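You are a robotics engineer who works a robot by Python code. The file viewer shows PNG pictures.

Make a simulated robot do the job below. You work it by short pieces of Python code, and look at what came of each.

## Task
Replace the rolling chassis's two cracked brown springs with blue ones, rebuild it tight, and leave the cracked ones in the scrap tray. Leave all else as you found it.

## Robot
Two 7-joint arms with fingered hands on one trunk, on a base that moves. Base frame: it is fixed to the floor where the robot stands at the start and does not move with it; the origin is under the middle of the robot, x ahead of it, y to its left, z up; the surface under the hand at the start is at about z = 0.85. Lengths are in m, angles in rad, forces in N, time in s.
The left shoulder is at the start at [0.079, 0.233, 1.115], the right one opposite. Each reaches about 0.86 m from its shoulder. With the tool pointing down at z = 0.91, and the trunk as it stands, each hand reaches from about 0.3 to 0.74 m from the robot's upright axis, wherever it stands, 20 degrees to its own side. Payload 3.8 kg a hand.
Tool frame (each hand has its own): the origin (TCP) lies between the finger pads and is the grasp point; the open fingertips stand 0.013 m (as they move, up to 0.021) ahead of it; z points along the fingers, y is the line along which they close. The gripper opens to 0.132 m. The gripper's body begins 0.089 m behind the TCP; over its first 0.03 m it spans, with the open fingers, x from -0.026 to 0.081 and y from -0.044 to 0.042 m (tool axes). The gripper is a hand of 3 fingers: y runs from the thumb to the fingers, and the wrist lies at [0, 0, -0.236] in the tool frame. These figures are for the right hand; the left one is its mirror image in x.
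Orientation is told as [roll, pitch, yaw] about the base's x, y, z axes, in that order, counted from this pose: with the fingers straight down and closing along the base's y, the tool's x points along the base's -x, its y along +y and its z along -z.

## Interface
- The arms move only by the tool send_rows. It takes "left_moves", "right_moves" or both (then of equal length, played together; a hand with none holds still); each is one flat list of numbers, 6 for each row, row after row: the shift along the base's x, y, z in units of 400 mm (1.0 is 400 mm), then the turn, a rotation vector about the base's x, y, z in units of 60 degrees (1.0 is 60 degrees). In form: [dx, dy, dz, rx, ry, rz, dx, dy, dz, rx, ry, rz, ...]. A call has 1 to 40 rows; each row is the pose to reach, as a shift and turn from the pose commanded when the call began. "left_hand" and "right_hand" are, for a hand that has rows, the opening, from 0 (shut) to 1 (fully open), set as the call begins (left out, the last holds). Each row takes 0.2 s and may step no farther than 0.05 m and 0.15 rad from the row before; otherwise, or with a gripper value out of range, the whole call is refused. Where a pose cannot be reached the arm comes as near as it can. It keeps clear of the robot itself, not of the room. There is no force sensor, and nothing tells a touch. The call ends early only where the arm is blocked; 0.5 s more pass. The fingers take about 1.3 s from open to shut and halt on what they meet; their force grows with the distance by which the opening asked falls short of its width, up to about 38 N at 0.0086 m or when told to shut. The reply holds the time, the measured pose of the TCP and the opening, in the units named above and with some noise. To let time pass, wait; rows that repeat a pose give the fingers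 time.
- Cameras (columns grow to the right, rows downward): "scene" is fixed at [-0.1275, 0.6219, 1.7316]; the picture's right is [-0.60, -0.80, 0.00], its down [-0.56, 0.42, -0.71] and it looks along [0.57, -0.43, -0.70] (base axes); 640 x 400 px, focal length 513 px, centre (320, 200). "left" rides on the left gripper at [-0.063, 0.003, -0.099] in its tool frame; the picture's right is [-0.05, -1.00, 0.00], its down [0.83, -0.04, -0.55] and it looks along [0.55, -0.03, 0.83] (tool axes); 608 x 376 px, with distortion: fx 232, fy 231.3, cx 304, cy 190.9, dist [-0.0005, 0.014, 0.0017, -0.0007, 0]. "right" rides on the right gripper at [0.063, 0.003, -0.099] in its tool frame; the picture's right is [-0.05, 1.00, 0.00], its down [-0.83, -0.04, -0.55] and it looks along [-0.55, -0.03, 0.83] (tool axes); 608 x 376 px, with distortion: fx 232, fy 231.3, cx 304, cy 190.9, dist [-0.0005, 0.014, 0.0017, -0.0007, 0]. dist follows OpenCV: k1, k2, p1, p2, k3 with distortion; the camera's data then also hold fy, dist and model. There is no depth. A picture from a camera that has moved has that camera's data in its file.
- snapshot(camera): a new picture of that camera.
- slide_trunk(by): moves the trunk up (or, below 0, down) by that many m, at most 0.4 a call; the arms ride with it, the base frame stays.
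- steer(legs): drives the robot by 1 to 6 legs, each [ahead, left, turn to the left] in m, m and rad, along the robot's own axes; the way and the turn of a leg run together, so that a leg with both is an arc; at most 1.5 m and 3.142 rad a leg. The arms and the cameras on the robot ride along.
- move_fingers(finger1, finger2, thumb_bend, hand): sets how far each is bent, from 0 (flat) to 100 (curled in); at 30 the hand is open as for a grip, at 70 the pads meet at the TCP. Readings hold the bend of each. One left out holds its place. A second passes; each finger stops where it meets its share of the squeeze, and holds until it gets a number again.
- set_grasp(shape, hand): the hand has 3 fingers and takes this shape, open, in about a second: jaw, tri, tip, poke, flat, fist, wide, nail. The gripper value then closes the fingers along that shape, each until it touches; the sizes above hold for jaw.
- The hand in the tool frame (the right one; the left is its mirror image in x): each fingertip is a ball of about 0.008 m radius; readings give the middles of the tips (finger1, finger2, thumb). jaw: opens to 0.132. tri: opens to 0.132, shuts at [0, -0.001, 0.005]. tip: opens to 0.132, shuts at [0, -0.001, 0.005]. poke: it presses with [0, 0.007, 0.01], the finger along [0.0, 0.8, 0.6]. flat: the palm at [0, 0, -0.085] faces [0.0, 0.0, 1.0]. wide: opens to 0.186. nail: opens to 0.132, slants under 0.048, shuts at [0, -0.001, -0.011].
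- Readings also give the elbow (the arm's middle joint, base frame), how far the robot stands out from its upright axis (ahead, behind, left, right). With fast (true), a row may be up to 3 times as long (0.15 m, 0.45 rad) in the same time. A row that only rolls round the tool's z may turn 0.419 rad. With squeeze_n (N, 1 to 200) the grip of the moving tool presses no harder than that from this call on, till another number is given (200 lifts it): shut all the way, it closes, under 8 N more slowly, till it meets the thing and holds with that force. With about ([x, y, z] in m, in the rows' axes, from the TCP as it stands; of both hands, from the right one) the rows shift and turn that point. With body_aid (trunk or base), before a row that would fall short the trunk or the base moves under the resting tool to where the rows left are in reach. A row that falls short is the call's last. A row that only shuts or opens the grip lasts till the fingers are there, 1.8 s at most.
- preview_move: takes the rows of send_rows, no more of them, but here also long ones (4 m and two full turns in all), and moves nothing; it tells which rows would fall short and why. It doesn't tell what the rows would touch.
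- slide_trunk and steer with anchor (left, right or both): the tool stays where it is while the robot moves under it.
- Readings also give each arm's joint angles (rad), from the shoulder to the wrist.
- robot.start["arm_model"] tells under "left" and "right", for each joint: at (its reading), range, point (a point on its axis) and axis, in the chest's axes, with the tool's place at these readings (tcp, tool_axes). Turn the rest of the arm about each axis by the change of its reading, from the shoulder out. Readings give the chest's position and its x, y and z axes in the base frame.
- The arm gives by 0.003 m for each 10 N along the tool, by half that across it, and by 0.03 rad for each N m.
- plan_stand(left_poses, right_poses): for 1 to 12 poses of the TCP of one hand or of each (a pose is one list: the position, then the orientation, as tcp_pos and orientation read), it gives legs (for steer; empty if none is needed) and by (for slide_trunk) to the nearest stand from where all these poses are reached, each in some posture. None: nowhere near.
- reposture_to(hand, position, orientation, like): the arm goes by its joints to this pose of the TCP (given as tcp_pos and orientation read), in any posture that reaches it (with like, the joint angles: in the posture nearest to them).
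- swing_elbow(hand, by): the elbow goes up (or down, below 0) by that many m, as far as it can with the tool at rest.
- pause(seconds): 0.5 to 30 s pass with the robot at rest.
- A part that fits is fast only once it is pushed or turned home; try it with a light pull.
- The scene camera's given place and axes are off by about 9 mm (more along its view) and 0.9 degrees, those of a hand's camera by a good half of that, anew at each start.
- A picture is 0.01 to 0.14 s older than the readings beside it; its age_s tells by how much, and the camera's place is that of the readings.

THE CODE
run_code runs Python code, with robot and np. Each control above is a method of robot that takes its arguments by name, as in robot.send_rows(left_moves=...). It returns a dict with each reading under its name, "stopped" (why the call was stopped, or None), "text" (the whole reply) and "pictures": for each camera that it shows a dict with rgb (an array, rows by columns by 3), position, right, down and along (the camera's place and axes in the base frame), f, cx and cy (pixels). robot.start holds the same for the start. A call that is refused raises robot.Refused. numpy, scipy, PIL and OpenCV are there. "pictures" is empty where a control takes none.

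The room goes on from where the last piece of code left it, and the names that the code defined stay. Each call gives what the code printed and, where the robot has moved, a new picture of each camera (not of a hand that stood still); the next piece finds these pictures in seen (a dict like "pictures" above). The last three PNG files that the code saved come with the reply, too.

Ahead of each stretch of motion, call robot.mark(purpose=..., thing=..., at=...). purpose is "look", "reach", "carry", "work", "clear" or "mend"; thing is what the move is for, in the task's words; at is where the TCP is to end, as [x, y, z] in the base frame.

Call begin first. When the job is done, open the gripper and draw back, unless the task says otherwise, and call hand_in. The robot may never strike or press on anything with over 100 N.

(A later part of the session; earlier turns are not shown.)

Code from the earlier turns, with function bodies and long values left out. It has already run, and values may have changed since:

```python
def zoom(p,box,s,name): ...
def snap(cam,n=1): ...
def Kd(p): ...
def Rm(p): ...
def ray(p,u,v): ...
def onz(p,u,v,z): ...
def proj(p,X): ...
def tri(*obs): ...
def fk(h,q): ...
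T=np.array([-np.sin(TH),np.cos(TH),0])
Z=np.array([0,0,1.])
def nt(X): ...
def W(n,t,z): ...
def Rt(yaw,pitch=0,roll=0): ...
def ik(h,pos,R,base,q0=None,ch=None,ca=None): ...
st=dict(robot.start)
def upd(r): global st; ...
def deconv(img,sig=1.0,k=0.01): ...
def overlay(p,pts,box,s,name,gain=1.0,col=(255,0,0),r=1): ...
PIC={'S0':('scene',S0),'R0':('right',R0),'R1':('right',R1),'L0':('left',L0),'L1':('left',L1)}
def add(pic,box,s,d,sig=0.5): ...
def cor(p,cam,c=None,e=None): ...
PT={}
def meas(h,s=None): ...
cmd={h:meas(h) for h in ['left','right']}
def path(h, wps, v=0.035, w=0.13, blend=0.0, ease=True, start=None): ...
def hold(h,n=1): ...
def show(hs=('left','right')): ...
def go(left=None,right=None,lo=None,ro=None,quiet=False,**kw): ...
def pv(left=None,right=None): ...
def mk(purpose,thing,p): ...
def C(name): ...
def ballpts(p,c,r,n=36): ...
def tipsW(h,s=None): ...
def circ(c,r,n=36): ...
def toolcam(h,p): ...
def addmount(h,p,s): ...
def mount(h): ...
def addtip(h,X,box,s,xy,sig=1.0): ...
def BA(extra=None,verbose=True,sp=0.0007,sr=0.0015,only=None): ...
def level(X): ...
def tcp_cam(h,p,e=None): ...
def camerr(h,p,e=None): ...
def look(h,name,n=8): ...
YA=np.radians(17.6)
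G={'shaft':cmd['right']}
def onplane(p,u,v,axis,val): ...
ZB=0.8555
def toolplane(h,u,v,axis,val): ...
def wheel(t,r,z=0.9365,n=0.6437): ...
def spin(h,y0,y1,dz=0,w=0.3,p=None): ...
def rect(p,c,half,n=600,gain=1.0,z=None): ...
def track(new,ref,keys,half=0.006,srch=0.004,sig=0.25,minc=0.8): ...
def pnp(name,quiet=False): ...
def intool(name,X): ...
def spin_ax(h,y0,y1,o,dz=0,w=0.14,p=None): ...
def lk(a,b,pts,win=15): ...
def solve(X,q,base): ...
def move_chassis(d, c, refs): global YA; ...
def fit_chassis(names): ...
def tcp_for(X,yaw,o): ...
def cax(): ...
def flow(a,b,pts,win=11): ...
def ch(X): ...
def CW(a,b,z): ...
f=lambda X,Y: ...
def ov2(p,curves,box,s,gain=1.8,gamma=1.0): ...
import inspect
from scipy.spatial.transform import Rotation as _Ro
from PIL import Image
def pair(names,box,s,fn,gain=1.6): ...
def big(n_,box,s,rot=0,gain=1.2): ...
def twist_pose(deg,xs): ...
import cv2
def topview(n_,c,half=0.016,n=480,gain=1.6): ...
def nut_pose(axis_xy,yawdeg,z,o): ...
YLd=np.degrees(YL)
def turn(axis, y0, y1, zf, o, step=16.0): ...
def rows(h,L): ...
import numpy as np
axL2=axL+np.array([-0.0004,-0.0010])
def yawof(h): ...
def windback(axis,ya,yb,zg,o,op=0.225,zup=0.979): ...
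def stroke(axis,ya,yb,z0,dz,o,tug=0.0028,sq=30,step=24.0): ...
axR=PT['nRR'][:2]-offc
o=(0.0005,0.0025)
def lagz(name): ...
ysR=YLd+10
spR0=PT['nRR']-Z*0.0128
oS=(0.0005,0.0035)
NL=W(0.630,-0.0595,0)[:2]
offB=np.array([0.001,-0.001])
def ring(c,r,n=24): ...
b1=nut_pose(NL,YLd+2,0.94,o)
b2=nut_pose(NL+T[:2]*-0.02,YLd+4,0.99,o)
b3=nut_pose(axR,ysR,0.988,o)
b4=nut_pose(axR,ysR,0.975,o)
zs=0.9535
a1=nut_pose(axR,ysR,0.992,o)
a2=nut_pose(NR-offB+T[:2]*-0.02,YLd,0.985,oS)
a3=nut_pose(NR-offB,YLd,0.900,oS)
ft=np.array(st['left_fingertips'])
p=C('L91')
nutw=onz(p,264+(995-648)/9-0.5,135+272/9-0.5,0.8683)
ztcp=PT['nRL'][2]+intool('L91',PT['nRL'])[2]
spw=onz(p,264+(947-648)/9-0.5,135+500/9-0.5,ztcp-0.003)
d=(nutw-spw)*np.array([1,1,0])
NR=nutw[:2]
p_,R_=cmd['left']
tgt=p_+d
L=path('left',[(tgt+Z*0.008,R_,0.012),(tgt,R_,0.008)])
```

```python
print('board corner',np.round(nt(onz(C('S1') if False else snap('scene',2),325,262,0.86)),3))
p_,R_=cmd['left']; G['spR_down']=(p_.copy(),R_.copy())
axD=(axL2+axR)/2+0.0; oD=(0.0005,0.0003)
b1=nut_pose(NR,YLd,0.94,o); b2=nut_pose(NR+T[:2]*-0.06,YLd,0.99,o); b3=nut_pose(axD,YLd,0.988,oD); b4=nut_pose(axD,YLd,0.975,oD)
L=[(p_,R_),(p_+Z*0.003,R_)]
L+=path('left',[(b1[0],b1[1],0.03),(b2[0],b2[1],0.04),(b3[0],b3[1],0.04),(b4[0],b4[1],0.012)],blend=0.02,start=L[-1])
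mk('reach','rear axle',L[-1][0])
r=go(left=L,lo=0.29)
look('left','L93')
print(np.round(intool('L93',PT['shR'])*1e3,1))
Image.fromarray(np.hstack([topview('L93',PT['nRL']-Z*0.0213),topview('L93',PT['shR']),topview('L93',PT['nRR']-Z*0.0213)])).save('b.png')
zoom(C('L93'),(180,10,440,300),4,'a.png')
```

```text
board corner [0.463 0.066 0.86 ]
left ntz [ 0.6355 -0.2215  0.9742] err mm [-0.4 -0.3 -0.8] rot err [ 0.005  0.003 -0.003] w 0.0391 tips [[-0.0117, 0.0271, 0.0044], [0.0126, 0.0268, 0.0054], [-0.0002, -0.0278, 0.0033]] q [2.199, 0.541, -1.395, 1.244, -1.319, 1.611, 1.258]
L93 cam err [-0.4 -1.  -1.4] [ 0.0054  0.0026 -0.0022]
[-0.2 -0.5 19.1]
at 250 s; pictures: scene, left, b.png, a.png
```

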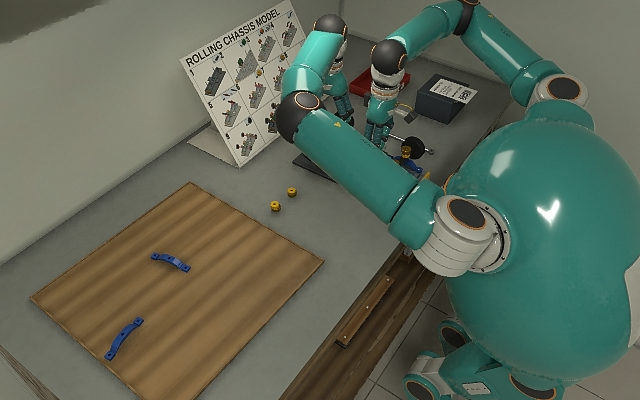

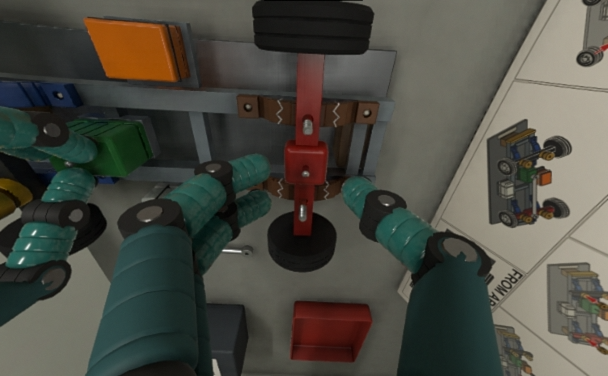

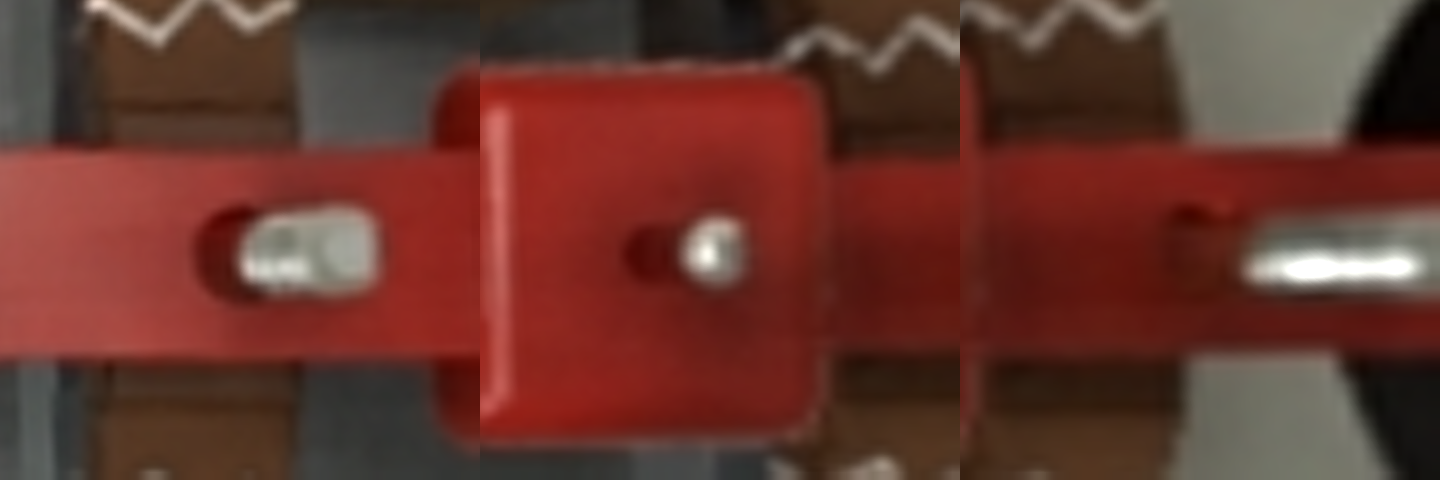

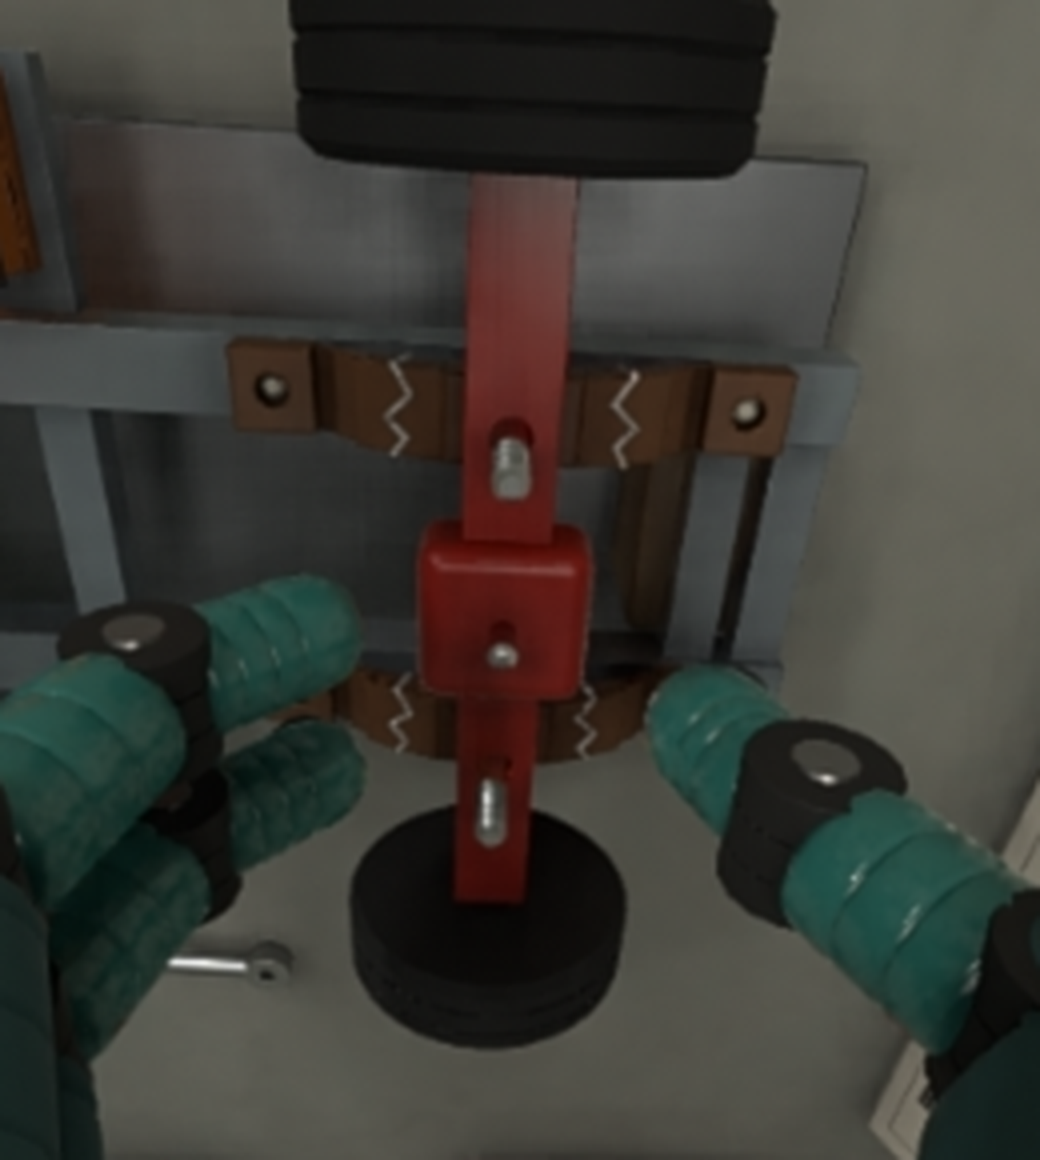

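```python
zd=0.9440
L=path('left',[(*nut_pose(axD,YLd,zd,oD),0.012)])
mk('reach','rear axle',L[-1][0])
go(left=L,quiet=True)
r=go(left=hold('left',3),lo=0.10,squeeze_n=25)
look('left','L94')
p_,R_=cmd['left']; G['axle_grip']=(p_.copy(),R_.copy())
mk('carry','rear axle',p_+Z*0.006)
r=go(left=[(p_+Z*0.002,R_),(p_+Z*0.005,R_)])
look('left','L95')
pair(['L94','L95'],(220,20,400,330),4,'a.png',gain=1.5)
```

```text
left ntz [ 0.6363 -0.2214  0.945 ] err mm [ 0.4 -0.2  1. ] rot err [ 0.005  0.003 -0.003] w 0.026 tips [[-0.0117, 0.02, 0.0037], [0.0116, 0.0196, 0.0047], [0.0003, -0.019, 0.0026]] q [2.155, 0.536, -1.414, 1.274, -1.351, 1.562, 1.274]
L94 cam err [-1.5 -0.2 -0. ] [ 0.0056  0.0017 -0.0005]
left ntz [ 0.6364 -0.2204  0.9479] err mm [ 0.5  0.8 -1.1] rot err [ 0.005  0.003 -0.003] w 0.0259 tips [[-0.0117, 0.02, 0.0037], [0.0116, 0.0196, 0.0047], [0.0003, -0.019, 0.0026]] q [2.171, 0.538, -1.433, 1.267, -1.328, 1.555, 1.265]
L95 cam err [ 0.7 -0.7 -1.3] [ 0.005   0.0025 -0.0021]
at 253 s; pictures: scene, left, a.png
```

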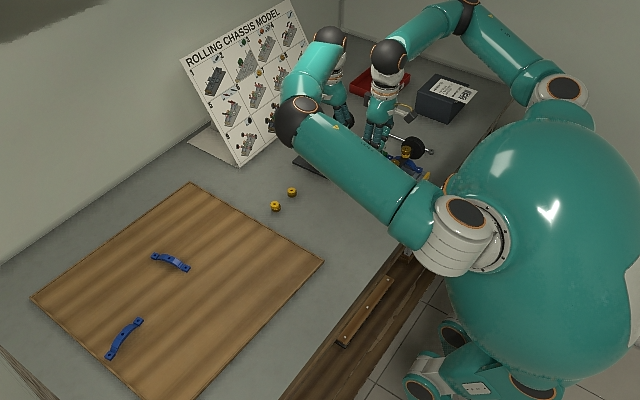

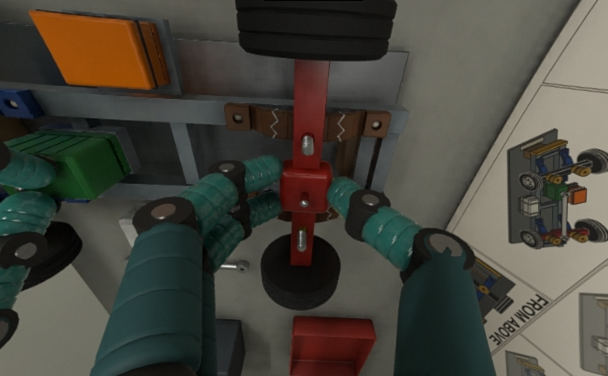

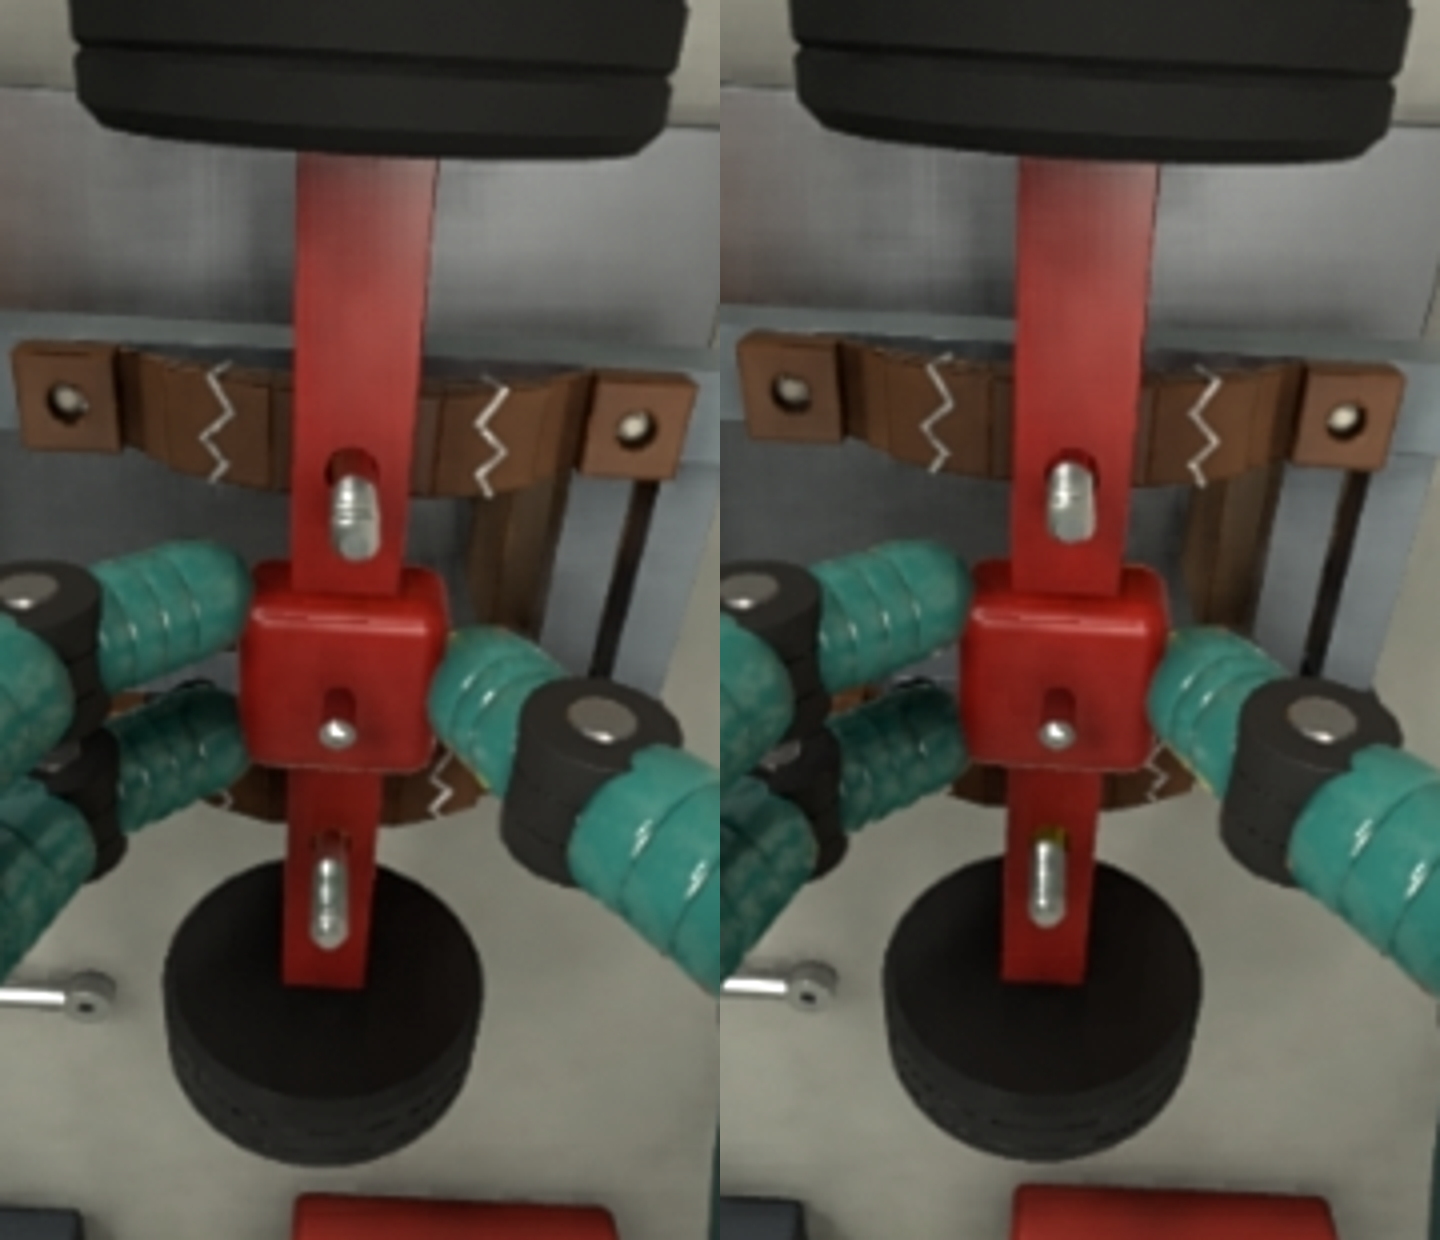

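```python
p=C('L82')
zoom(p,(120,260,310,376),7,'a.png')
def edge_pts(z,t0): return [W(n,t0-0.03*(n-0.585),z) for n in np.linspace(0.47,0.75,15)]
for z in (ZB,ZB+0.005,ZB+0.01): print(z,np.round([proj(p,x) for x in edge_pts(z,0.056)[0:9:4]],1))
p=C('L61'); zoom(p,(400,215,560,300),8,'b.png')
for z in (ZB,ZB+0.005,ZB+0.01): print(z,np.round([proj(p,x) for x in edge_pts(z,0.056)[0:9:4]],1))
import numpy as np
a=np.asarray(C('L91')['rgb'],float)
for u in (3,150,230,300): 
    print(u,np.round(a[15:80,u-1:u+2,0].mean(1)).astype(int))
```

```text
0.8555 [[[279.1 320.9]]

 [[239.1 305.2]]

 [[193.1 287.3]]]
0.8605 [[[278.8 323.8]]

 [[238.3 308.1]]

 [[191.8 290.3]]]
0.8655 [[[278.5 326.8]]

 [[237.6 311.2]]

 [[190.4 293.3]]]
0.8555 [[[519.7 233.9]]

 [[450.6 252.8]]

 [[391.7 269.4]]]
0.8605 [[[522.9 236.8]]

 [[452.5 255.7]]

 [[392.7 272.3]]]
0.8655 [[[526.2 239.9]]

 [[454.5 258.8]]

 [[393.8 275.4]]]
3 [105 100  95  90  83  81 113 118 115 113 113 113 111 101  84  74  72  73
  73  74  76  77  80  82  84  87  91  95  99 100 103 106 109 110 110 111
 112 112 112 112 112 113 113 113 114 113 114 114 115 115 115 116 116 115
 115 115 115 116 116 116 117 117 117 117 117]
150 [122 123 123 123 123 124 123 123 123 122 122 121 120 120 120 119 120 120
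 119 117 114 111 107 102  98  95  89  87 106 108 107 107 106 106 103  86
  73  71  72  71  73  74  76  76  77  79  82  83  87  92  95  98  99 101
 101 103 104 104 105 106 107 108 108 109 110]
230 [101 101 101 101 100 101 101 100 101 101 101 101 101 101 101 101 101 100
 100 100 100 100  99  99  98  98  97  97  96  95  93  92  90  87  84  82
  78  74  90  97  98  98  98  98  90  67  52  53  54  54  55  55  57  59
  60  64  67  69  73  75  77  79  80  81  82]
300 [79 79 78 78 78 78 78 77 77 78 77 77 76 76 77 76 76 76 76 76 75 75 75 75
 75 74 74 74 73 73 73 73 73 71 71 70 69 68 67 65 63 62 60 58 58 65 79 86
 86 84 83 82 77 53 28 24 27 28 30 32 34 37 40 44 46]
at 253 s; pictures: a.png, b.png
```

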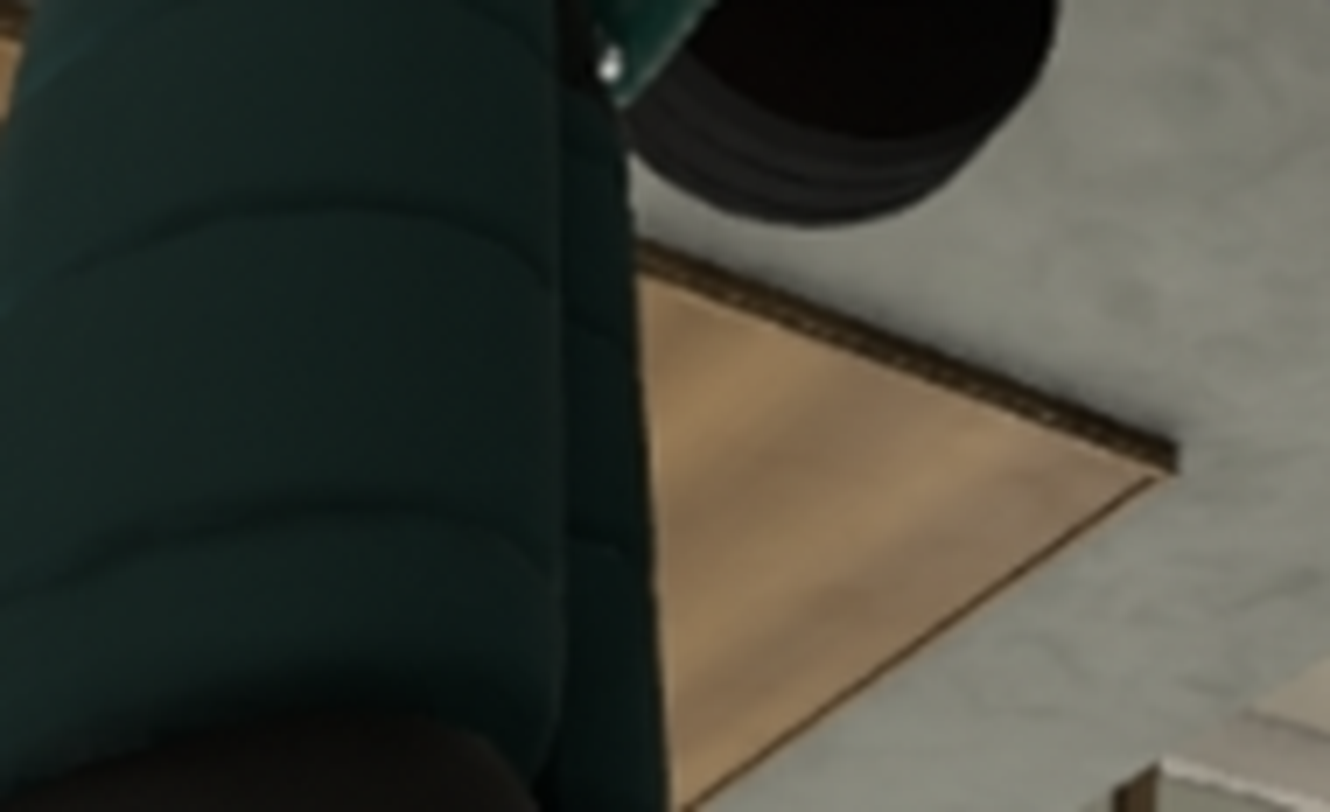

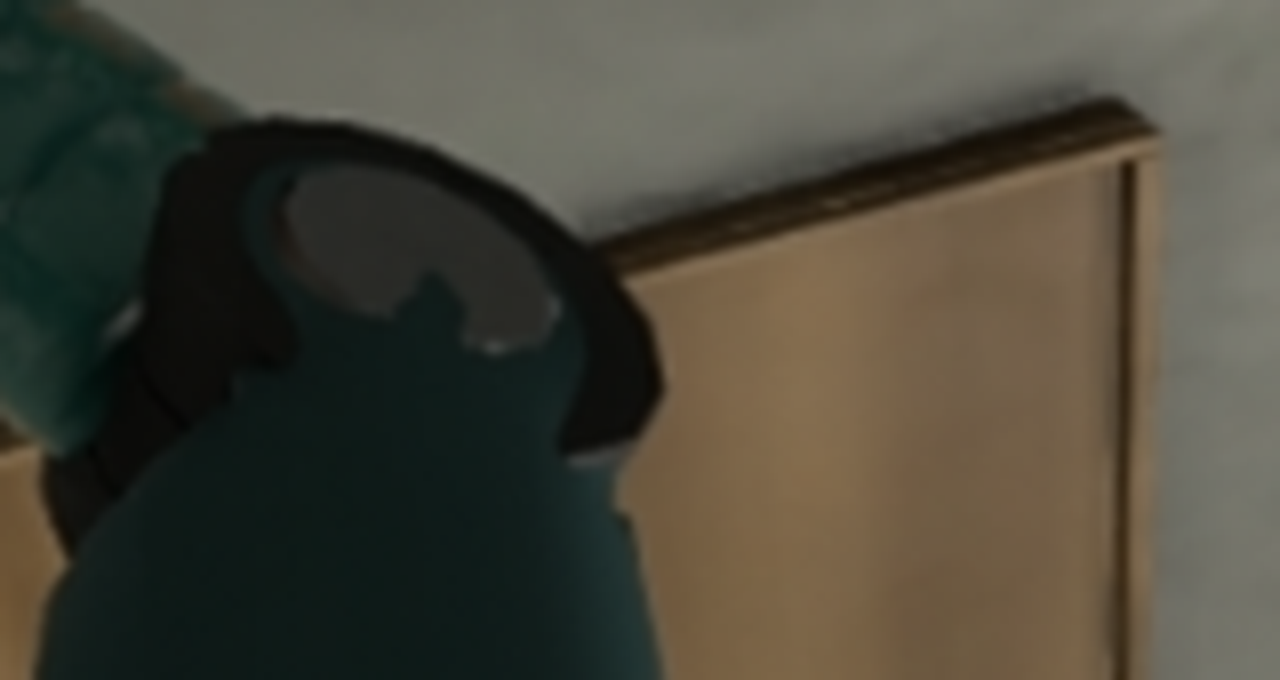

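```python
p=C('L91')
E=np.array([nt(onz(p,*uv,ZB+0.008)) for uv in ((3,28.5),(150,49.7),(230,59.7),(300,67.8))]); print(np.round(E,4)); ke=np.polyfit(E[:,0],E[:,1],1); print(ke,np.degrees(ke[0]))
p_,R_=cmd['left']
L=path('left',[(p_+Z*0.028,R_,0.010),(np.append(p_[:2],1.008),R_,0.02)])
mk('carry','rear axle',L[-1][0])
r=go(left=L)
look('left','L96')
zoom(C('L96'),(200,60,400,230),6,'a.png')
look('right','R96')
zoom(C('R96'),(220,220,400,376),6,'b.png')
```

```text
[[0.4819 0.061  0.8635]
 [0.5483 0.0597 0.8635]
 [0.5893 0.0587 0.8635]
 [0.6268 0.0578 0.8635]]
[-0.0219  0.0716] -1.2547951910814439
left ntz [ 0.6368 -0.2218  1.0076] err mm [ 0.9 -0.6 -0.4] rot err [ 0.004  0.003 -0.003] w 0.0259 tips [[-0.0117, 0.02, 0.0037], [0.0116, 0.0196, 0.0047], [0.0003, -0.019, 0.0026]] q [2.257, 0.539, -1.388, 1.197, -1.274, 1.655, 1.232]
L96 cam err [ 1.9 -0.2  0.2] [ 0.0023  0.0011 -0.002 ]
R96 cam err [-0.6 -1.1 13.6] [ 0.0035 -0.0033  0.0004]
at 254 s; pictures: scene, left, a.png, b.png
```

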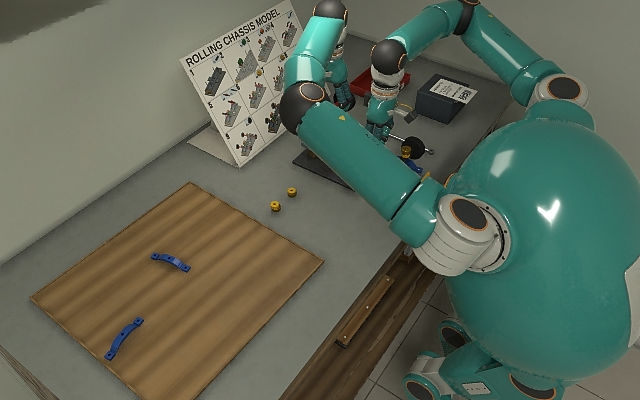

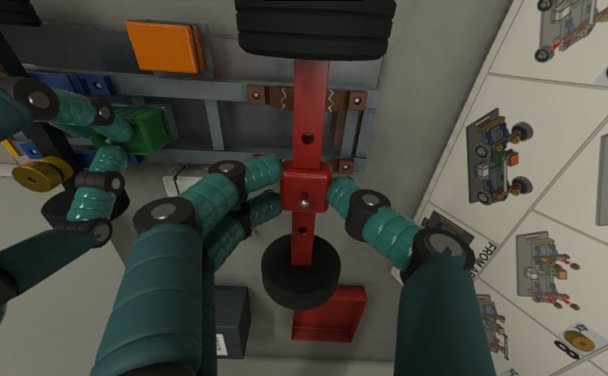

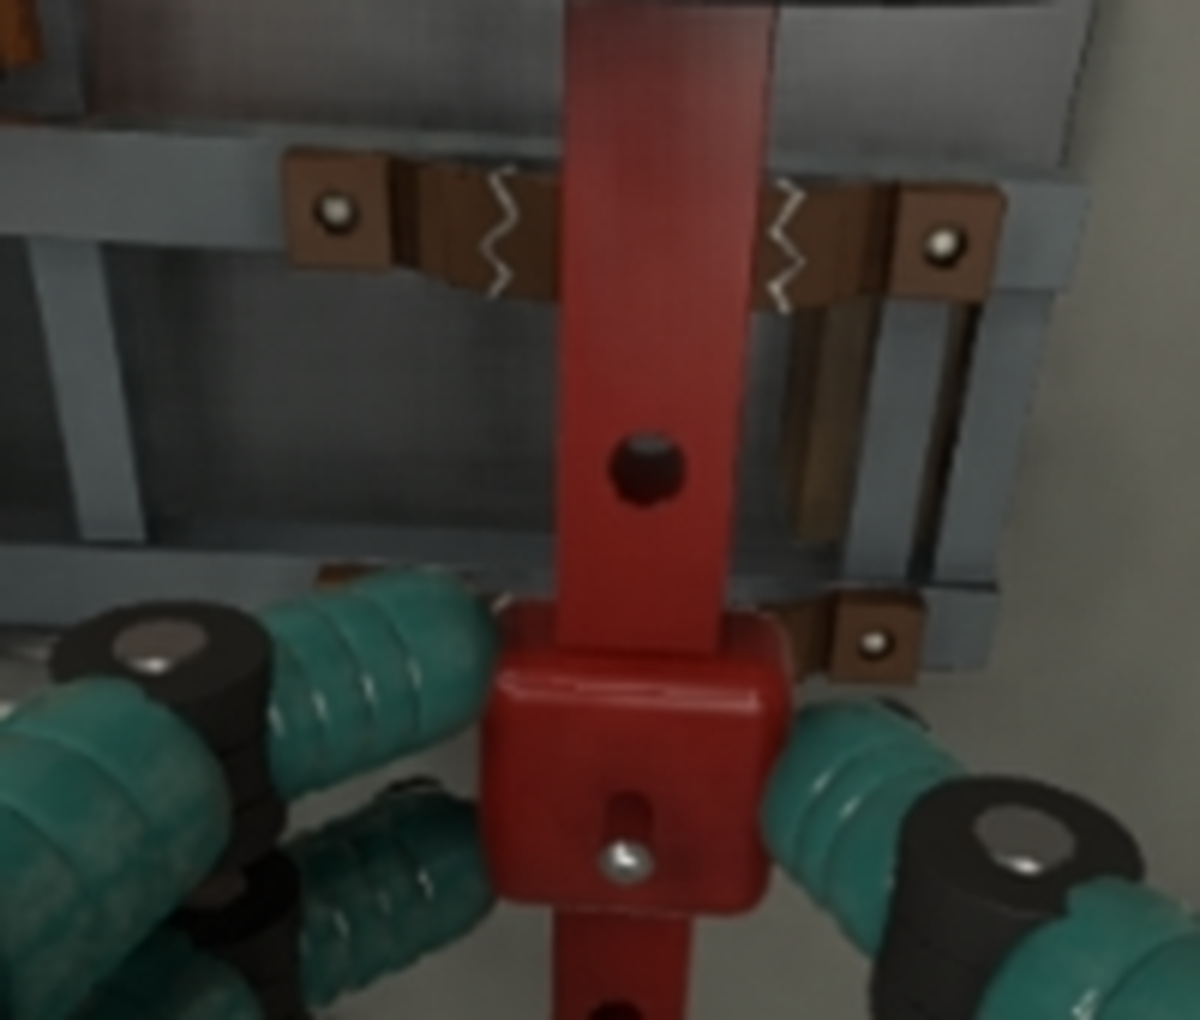

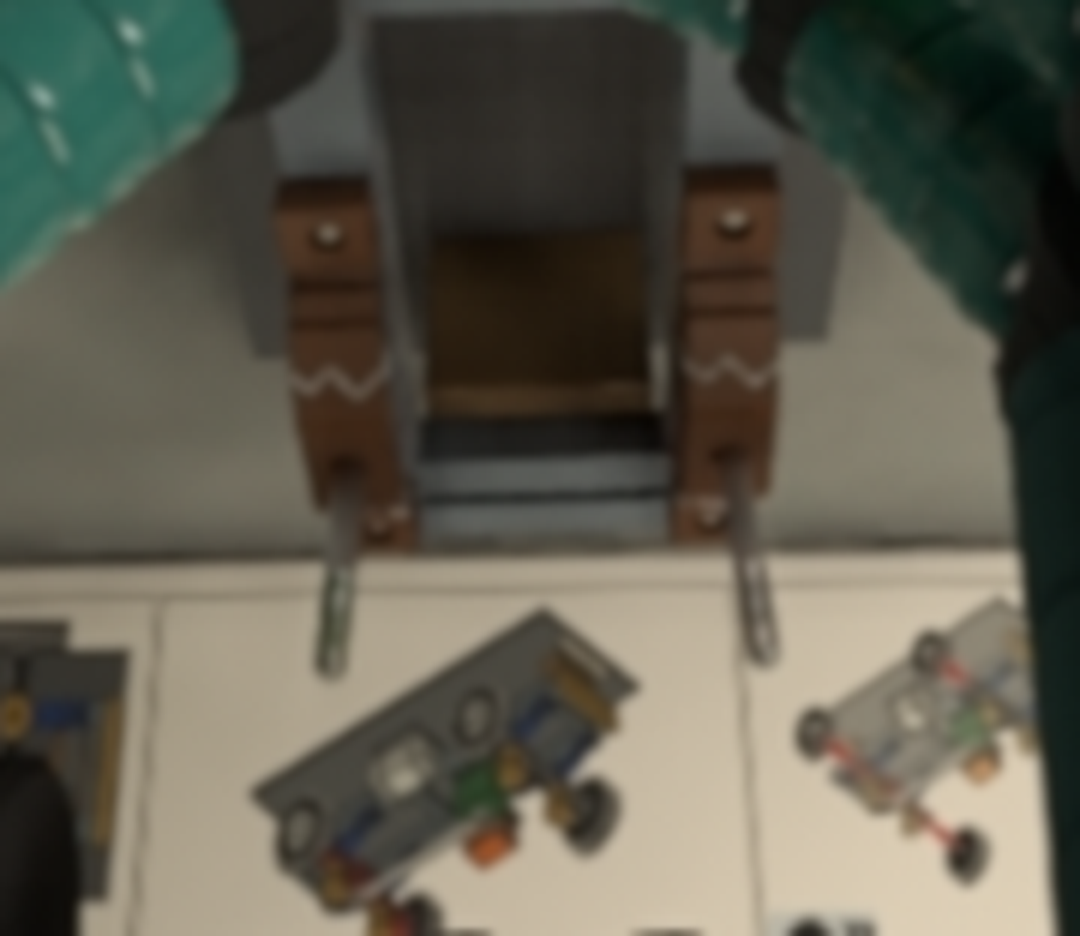

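```python
def planeview(n_,c,U,V,hw,hh,s=12000,gain=2.0):
    p=C(n_) if isinstance(n_,str) else n_
    nu=int(2*hw*s); nv=int(2*hh*s)
    gu=np.linspace(-hw,hw,nu); gv=np.linspace(hh,-hh,nv); A_,B_=np.meshgrid(gu,gv)
    X=c[None,None,:]+A_[...,None]*U+B_[...,None]*V
    uv=np.array(proj(p,X.reshape(-1,3))).reshape(nv,nu,2).astype(np.float32)
    return np.clip(cv2.remap(np.asarray(p['rgb'],np.float32),uv[...,0],uv[...,1],cv2.INTER_CUBIC)*gain,0,255).astype(np.uint8)
A_,B_=cax()
ims=[planeview(n_,CW(0,b,0.922),A_,Z,0.052,0.015) for n_,b in (('L94',-0.023),('L51',-0.023),('L36',0.037),('L82',-0.037))]
o_=np.vstack(ims)
for k in range(4):
    for z in (0.911,0.9315): o_[k*360+int((0.937-z)*12000),::6]=255
Image.fromarray(o_).save('a.png')
print(list(PIC.keys())[-5:])
```

```text
['L93', 'L94', 'L95', 'L96', 'R96']
at 254 s; pictures: a.png
```

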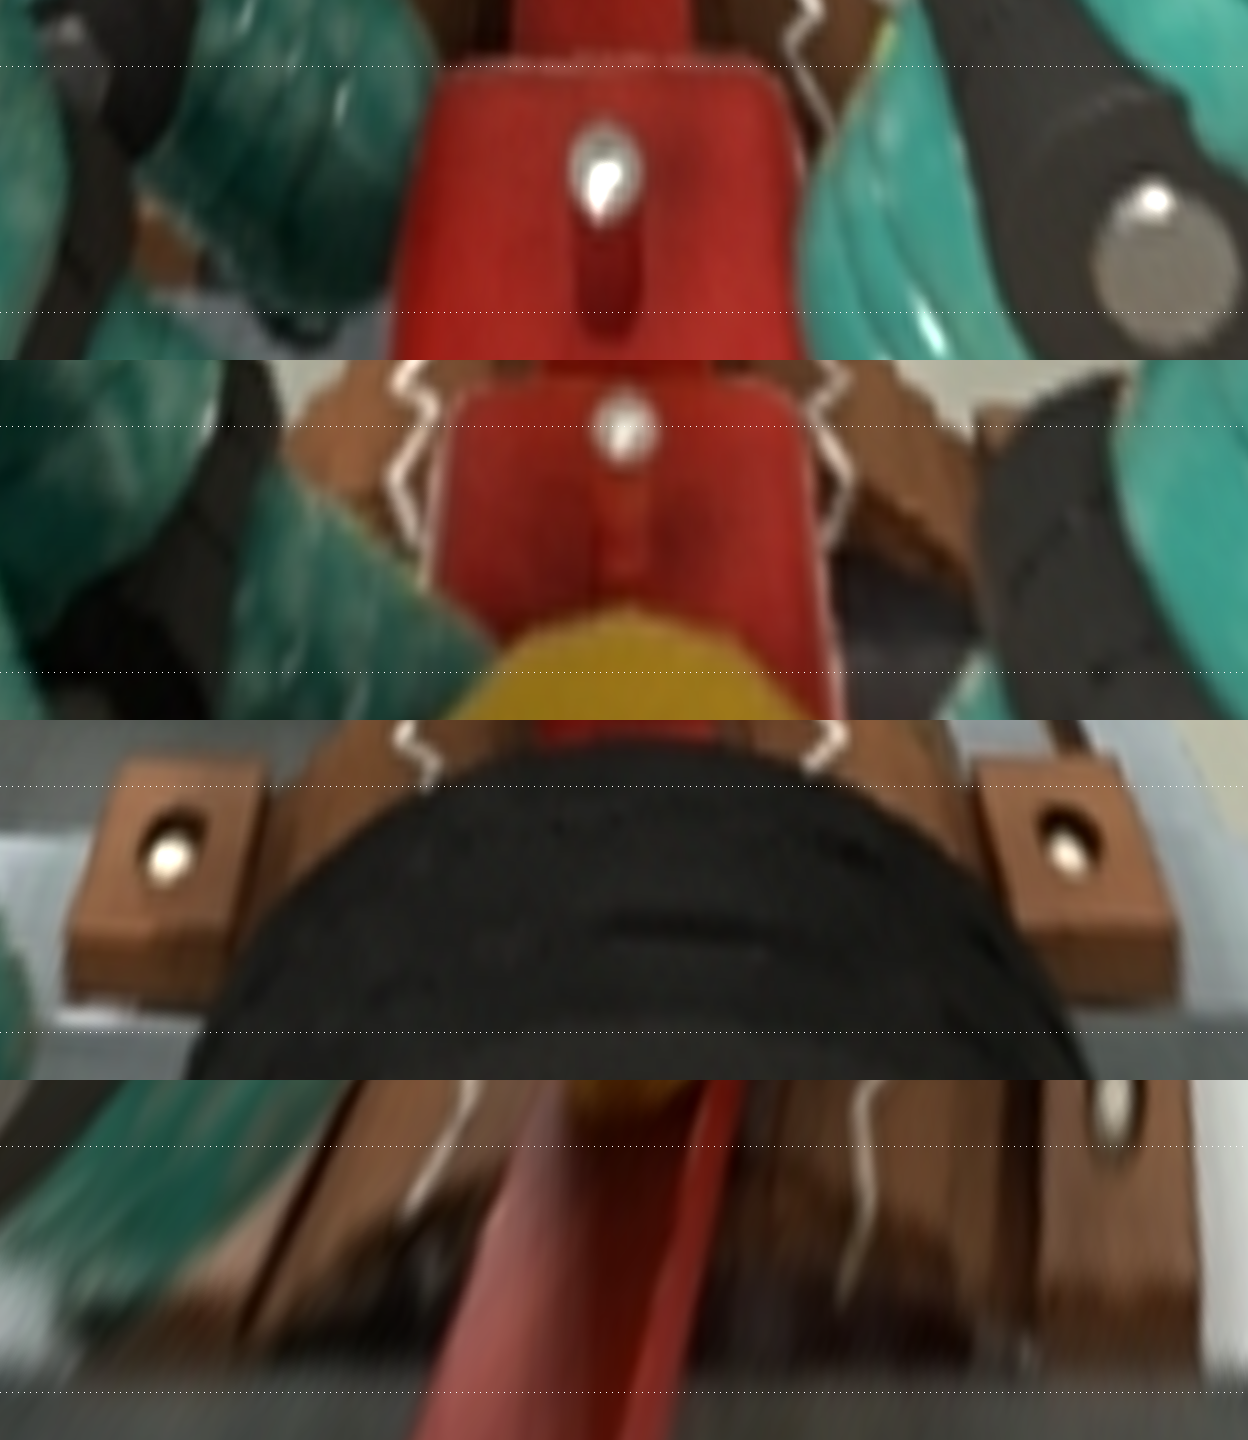

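```python
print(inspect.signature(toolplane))
def tool_pt(name,u,v,axis,val):
    p=C(name); P,R=tcp_cam(name)
    d=R.T@ray(p,u,v) if np.ndim(ray(p,u,v))==1 else None
    c=R.T@(np.array(p['position'])-P); s=(val-c[axis])/d[axis]; return c+s*d
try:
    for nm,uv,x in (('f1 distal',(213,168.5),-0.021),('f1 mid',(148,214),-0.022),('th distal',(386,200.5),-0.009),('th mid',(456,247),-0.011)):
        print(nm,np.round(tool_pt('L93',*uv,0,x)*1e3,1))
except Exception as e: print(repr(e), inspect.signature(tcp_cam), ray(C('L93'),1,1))
```

```text
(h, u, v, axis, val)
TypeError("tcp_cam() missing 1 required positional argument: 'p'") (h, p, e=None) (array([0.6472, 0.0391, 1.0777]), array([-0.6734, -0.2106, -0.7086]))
at 254 s; pictures: none, as the robot has not moved
```

```python
for nm,uv,x in (('f1 distal',(213,168.5),-0.021),('f1 mid',(148,214),-0.022),('th distal',(386,200.5),-0.009),('th mid',(456,247),-0.011)):
    print(nm,np.round(toolplane('left',*uv,0,x)*1e3,1))
print(np.round(toolplane('left',303.8,202.3,2,-0.0105)*1e3,1))
print(G.keys()); print({k:np.round(ch(v),4) for k,v in PT.items() if k[0] in 'nds'})
```

```text
f1 distal [-21.   41.  -15.6]
f1 mid [-22.   50.2 -47.9]
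th distal [ -9.  -36.9 -17.2]
th mid [-11.  -52.9 -46.3]
[ -0.9   0.9 -10.5]
dict_keys(['shaft', 'shaft_down', 'nutL', 'nutL_low', 'whL', 'whR', 'nutgrip', 'nut_tw0', 'nutL_down', 'nutR_down', 'spL_down', 'spR_down', 'axle_grip'])
{'dFLf': array([-0.2396,  0.0302,  0.9182]), 'dFLr': array([-0.1601,  0.0307,  0.9182]), 'dFRf': array([-0.2397, -0.0292,  0.9181]), 'dFRr': array([-0.1603, -0.0301,  0.9183]), 'dRLf': array([-0.04  ,  0.0299,  0.9183]), 'dRRf': array([-0.0401, -0.0302,  0.9184]), 'nFL': array([-0.2   ,  0.0306,  0.9628]), 'nFR': array([-0.2001, -0.0298,  0.9628]), 'nRL': array([0.0001, 0.0297, 0.9628]), 'nRR': array([-0.0001, -0.0302,  0.9627]), 'shF': array([-0.1401,  0.0001,  0.9545]), 'shR': array([0.    , 0.    , 0.9545]), 'dRLr': array([0.0401, 0.0297, 0.9182]), 'dRRr': array([ 0.0398, -0.0303,  0.9182]), 'shBR': array([ 0.1619, -0.2643,  0.8561])}
at 254 s; pictures: none, as the robot has not moved
```

```python
YAd=np.degrees(YA)
edir=17+np.degrees(ke[0])
hub=W(0.51,np.polyval(ke,0.51)-0.0208,ZB+0.028)
e_=np.array([np.cos(np.radians(edir)),np.sin(np.radians(edir)),0])
Rdn=_Ro.from_rotvec(e_*np.radians(-4)).as_matrix()@Rt(np.radians(edir))
oH=np.array([-0.0009,0.0009,0.008])
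pdn=hub-Rdn@oH-np.array([0.0005,-0.001,0.0])
p_,R_=cmd['left']
LL=path('left',[(W(0.625,-0.075,1.008),Rt(np.radians(82)),0.04),(pdn+Z*0.075+T*-0.005,Rt(np.radians(edir+8)),0.04),(pdn+Z*0.02,Rdn,0.03),(pdn,Rdn,0.009)],blend=0.03,w=0.14)
offR=W(-0.0007,-0.0006,0)*np.array([1,1,0])
sR=CW(0,-0.0302,0.980)-offR
pr_,Rr_=cmd['right']
LR=[(pr_+Z*z,Rr_) for z in (0.008,0.018,0.03,0.04)]
LR+=path('right',[(sR+Z*0.006,Rt(YA),0.022),(sR,Rt(YA),0.008)],blend=0.01,start=LR[-1])
print(len(LL),len(LR))
for i,(q,Q) in enumerate(LL):
    r_=LR[min(i,len(LR)-1)][0]
    wh=[q+Q@np.array([s*0.073,0,0.008]) for s in (1,-1)]
    print(np.round(nt(q),3),round(np.degrees(np.arctan2(-Q[1,0],-Q[0,0]))),np.round(nt(r_),3),round(min(np.linalg.norm((w-r_)[:2]) for w in wh),3))
pv(LL,LR)
```

```text
16 12
[ 0.633 -0.185  1.008] 102 [ 0.496 -0.227  0.953] 0.135
[ 0.63  -0.147  1.008] 95 [ 0.496 -0.227  0.963] 0.12
[ 0.628 -0.11   1.008] 88 [ 0.496 -0.227  0.975] 0.119
[ 0.624 -0.074  1.008] 81 [ 0.496 -0.227  0.985] 0.13
[ 0.609 -0.06   1.002] 74 [ 0.515 -0.231  0.986] 0.122
[ 0.594 -0.045  0.997] 66 [ 0.535 -0.234  0.986] 0.134
[ 0.579 -0.031  0.992] 59 [ 0.555 -0.237  0.986] 0.161
[ 0.564 -0.017  0.986] 51 [ 0.575 -0.241  0.986] 0.196
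[ 0.549 -0.002  0.981] 44 [ 0.595 -0.244  0.986] 0.237
[0.534 0.012 0.975] 36 [ 0.615 -0.248  0.986] 0.279
[0.519 0.026 0.97 ] 29 [ 0.634 -0.251  0.986] 0.295
[0.509 0.036 0.957] 22 [ 0.638 -0.251  0.98 ] 0.3
[0.509 0.039 0.928] 18 [ 0.638 -0.251  0.98 ] 0.297
[0.509 0.04  0.908] 16 [ 0.638 -0.251  0.98 ] 0.295
[0.509 0.04  0.9  ] 16 [ 0.638 -0.251  0.98 ] 0.295
[0.509 0.04  0.892] 16 [ 0.638 -0.251  0.98 ] 0.295
16 every row is in reach
left fingertips at the last pose, as now bent (base frame): [[0.482, 0.209, 0.886], [0.458, 0.203, 0.885], [0.481, 0.169, 0.89]]
right fingertips at the last pose, as now bent (base frame): [[0.668, -0.048, 0.975], [0.691, -0.041, 0.975], [0.686, -0.065, 0.976]]
at 254 s; pictures: scene
```

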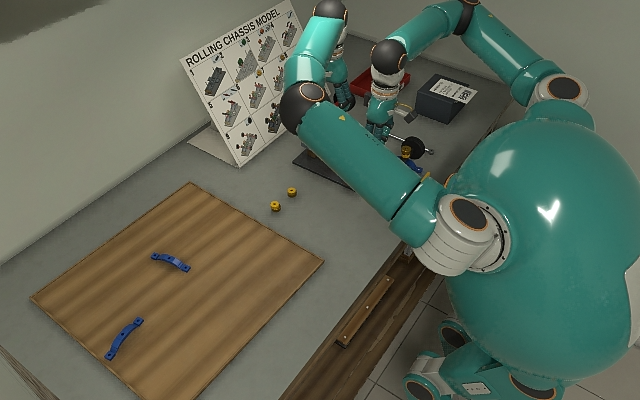

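```python
LR[:3]=[(pr_+Z*z,Rr_) for z in (0.015,0.026,0.035)]
mk('carry','rear axle',pdn)
r=go(left=LL,right=LR,ro=0.21)
look('left','L97'); look('right','R97')
print(np.round(intool('R97',CW(0,-0.0302,0.961))*1e3,1))
Image.fromarray(np.hstack([topview('R97',CW(-0.04,-0.0302,0.9183)),topview('R97',CW(0,-0.0302,0.961)),topview('R97',CW(-0.04,0.0299,0.9183))])).save('b.png')
zoom(C('L97'),(160,0,460,376),3,'a.png')
```

```text
left ntz [0.5103 0.0414 0.8919] err mm [1.4 1.  0.4] rot err [0.005 0.003 0.001] w 0.0254 tips [[-0.0123, 0.0201, 0.0056], [0.0116, 0.0196, 0.0047], [0.0003, -0.019, 0.0026]] q [1.749, 1.473, -1.25, 2.278, -1.436, 1.396, -0.335]
right ntz [ 0.6378 -0.252   0.9791] err mm [ 0.2 -0.6 -0.9] rot err [0.004 0.    0.003] w 0.0271 tips [[0.0118, 0.0225, 0.0055], [-0.0119, 0.0217, 0.0048], [-0.0004, -0.0237, 0.0041]] q [2.059, 0.838, -1.257, 1.504, 1.754, -1.684, -0.515]
L97 cam err [ 3.1 -0.5 -1.4] [0.0055 0.0007 0.0022]
R97 cam err [ 1.6 -0.9 -0.1] [0.0034 0.0008 0.0021]
[ 2.3  0.3 18.9]
at 259 s; pictures: scene, right, left, b.png, a.png
```

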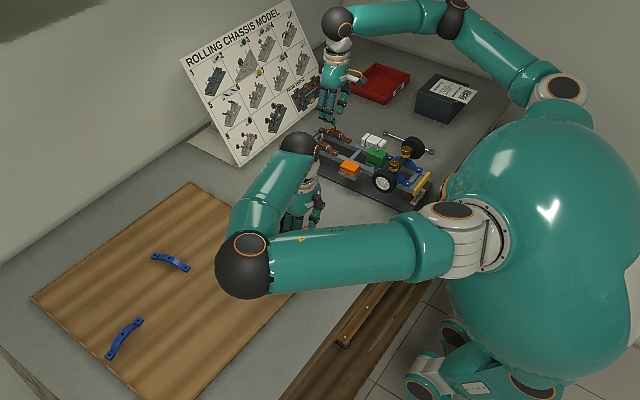

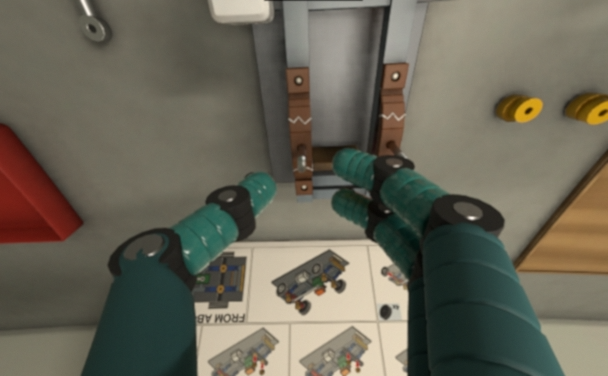

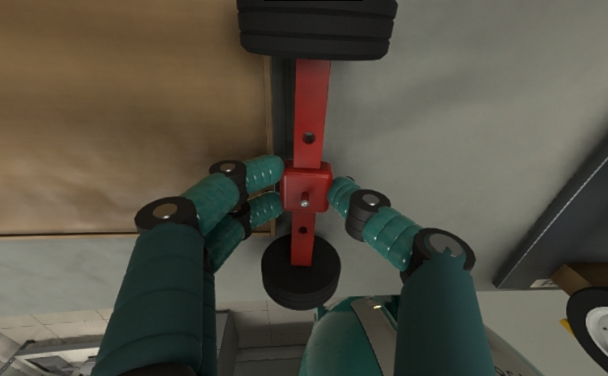

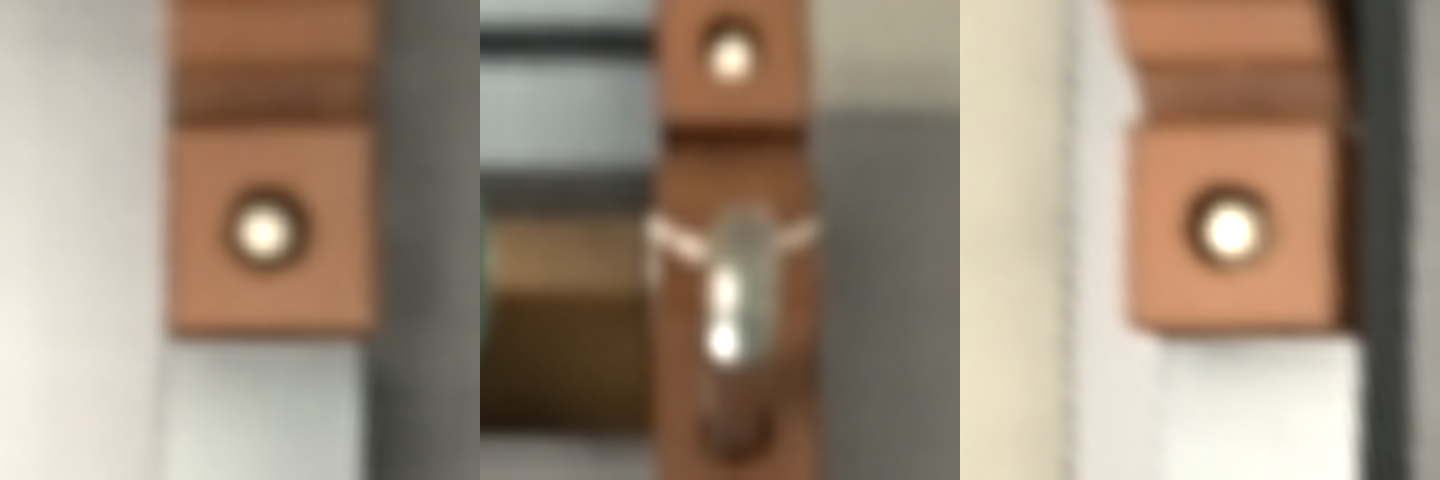

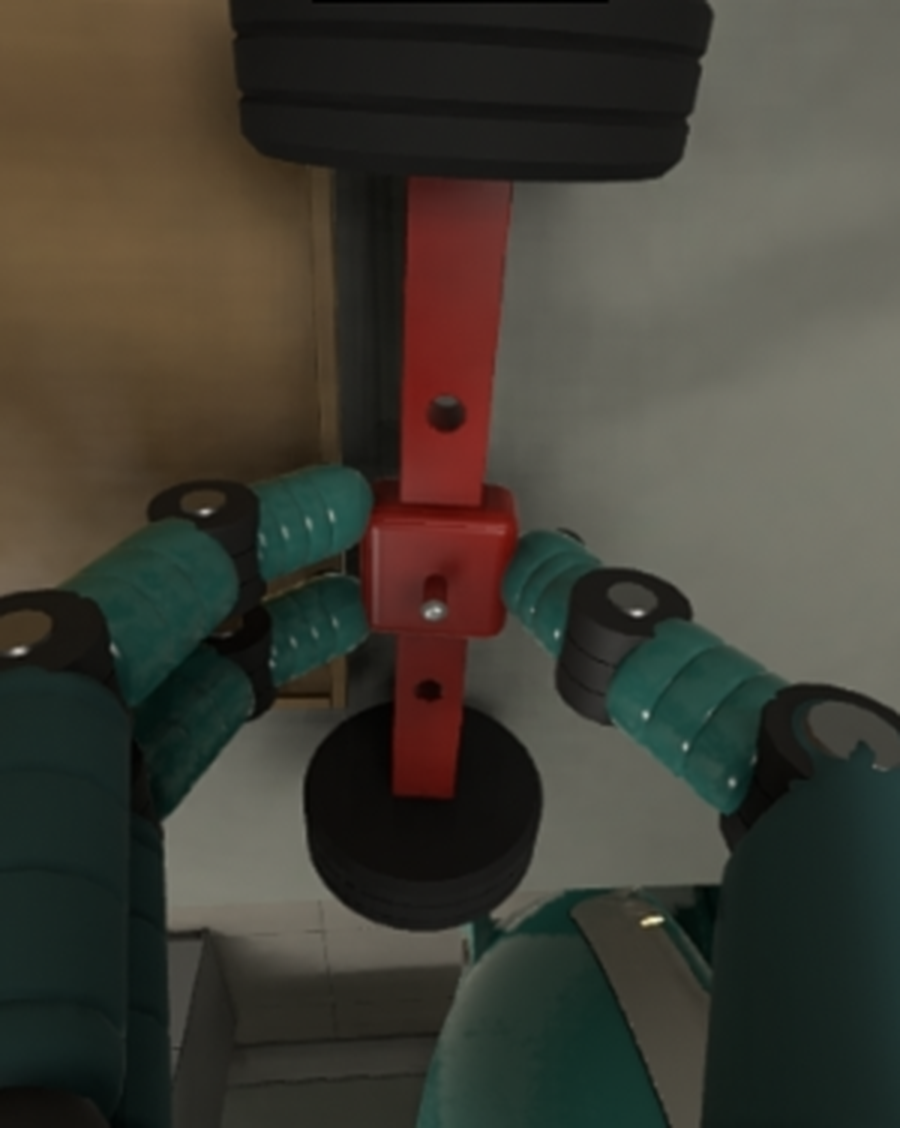

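```python
G['axle_down']=(cmd['left'][0].copy(),cmd['left'][1].copy())
pr_,Rr_=cmd['right']
gR=pr_+A_*-0.001+B_*-0.0012; gR[2]=0.9318
LR=path('right',[(gR+Z*0.02,Rr_,0.015),(gR,Rr_,0.010)])
mk('reach','right brown spring',gR)
r=go(left=hold('left',len(LR)),right=LR,lo=0.29)
look('left','L98'); look('right','R98')
pair(['L97','L98'],(220,20,400,330),3,'a.png',gain=1.5)
zoom(C('R98'),(200,60,440,260),5,'b.png')
```

```text
left ntz [0.51   0.0411 0.8933] err mm [1.1 0.7 1.8] rot err [0.005 0.003 0.001] w 0.0379 tips [[-0.0123, 0.0273, 0.0049], [0.0125, 0.0269, 0.0056], [-0.0005, -0.0275, 0.0043]] q [1.773, 1.478, -1.271, 2.279, -1.429, 1.389, -0.335]
right ntz [ 0.6359 -0.2511  0.9311] err mm [-0.8  1.6 -0.7] rot err [ 0.004 -0.002  0.003] w 0.0271 tips [[0.0118, 0.0225, 0.0055], [-0.0119, 0.0217, 0.0048], [-0.0004, -0.0237, 0.0041]] q [2.0, 0.841, -1.309, 1.552, 1.709, -1.593, -0.497]
L98 cam err [1.4 0.8 1. ] [0.0039 0.004  0.0039]
R98 cam err [ 0.3 -1.   1.1] [ 0.0016 -0.001   0.0014]
at 260 s; pictures: scene, right, left, a.png, b.png
```

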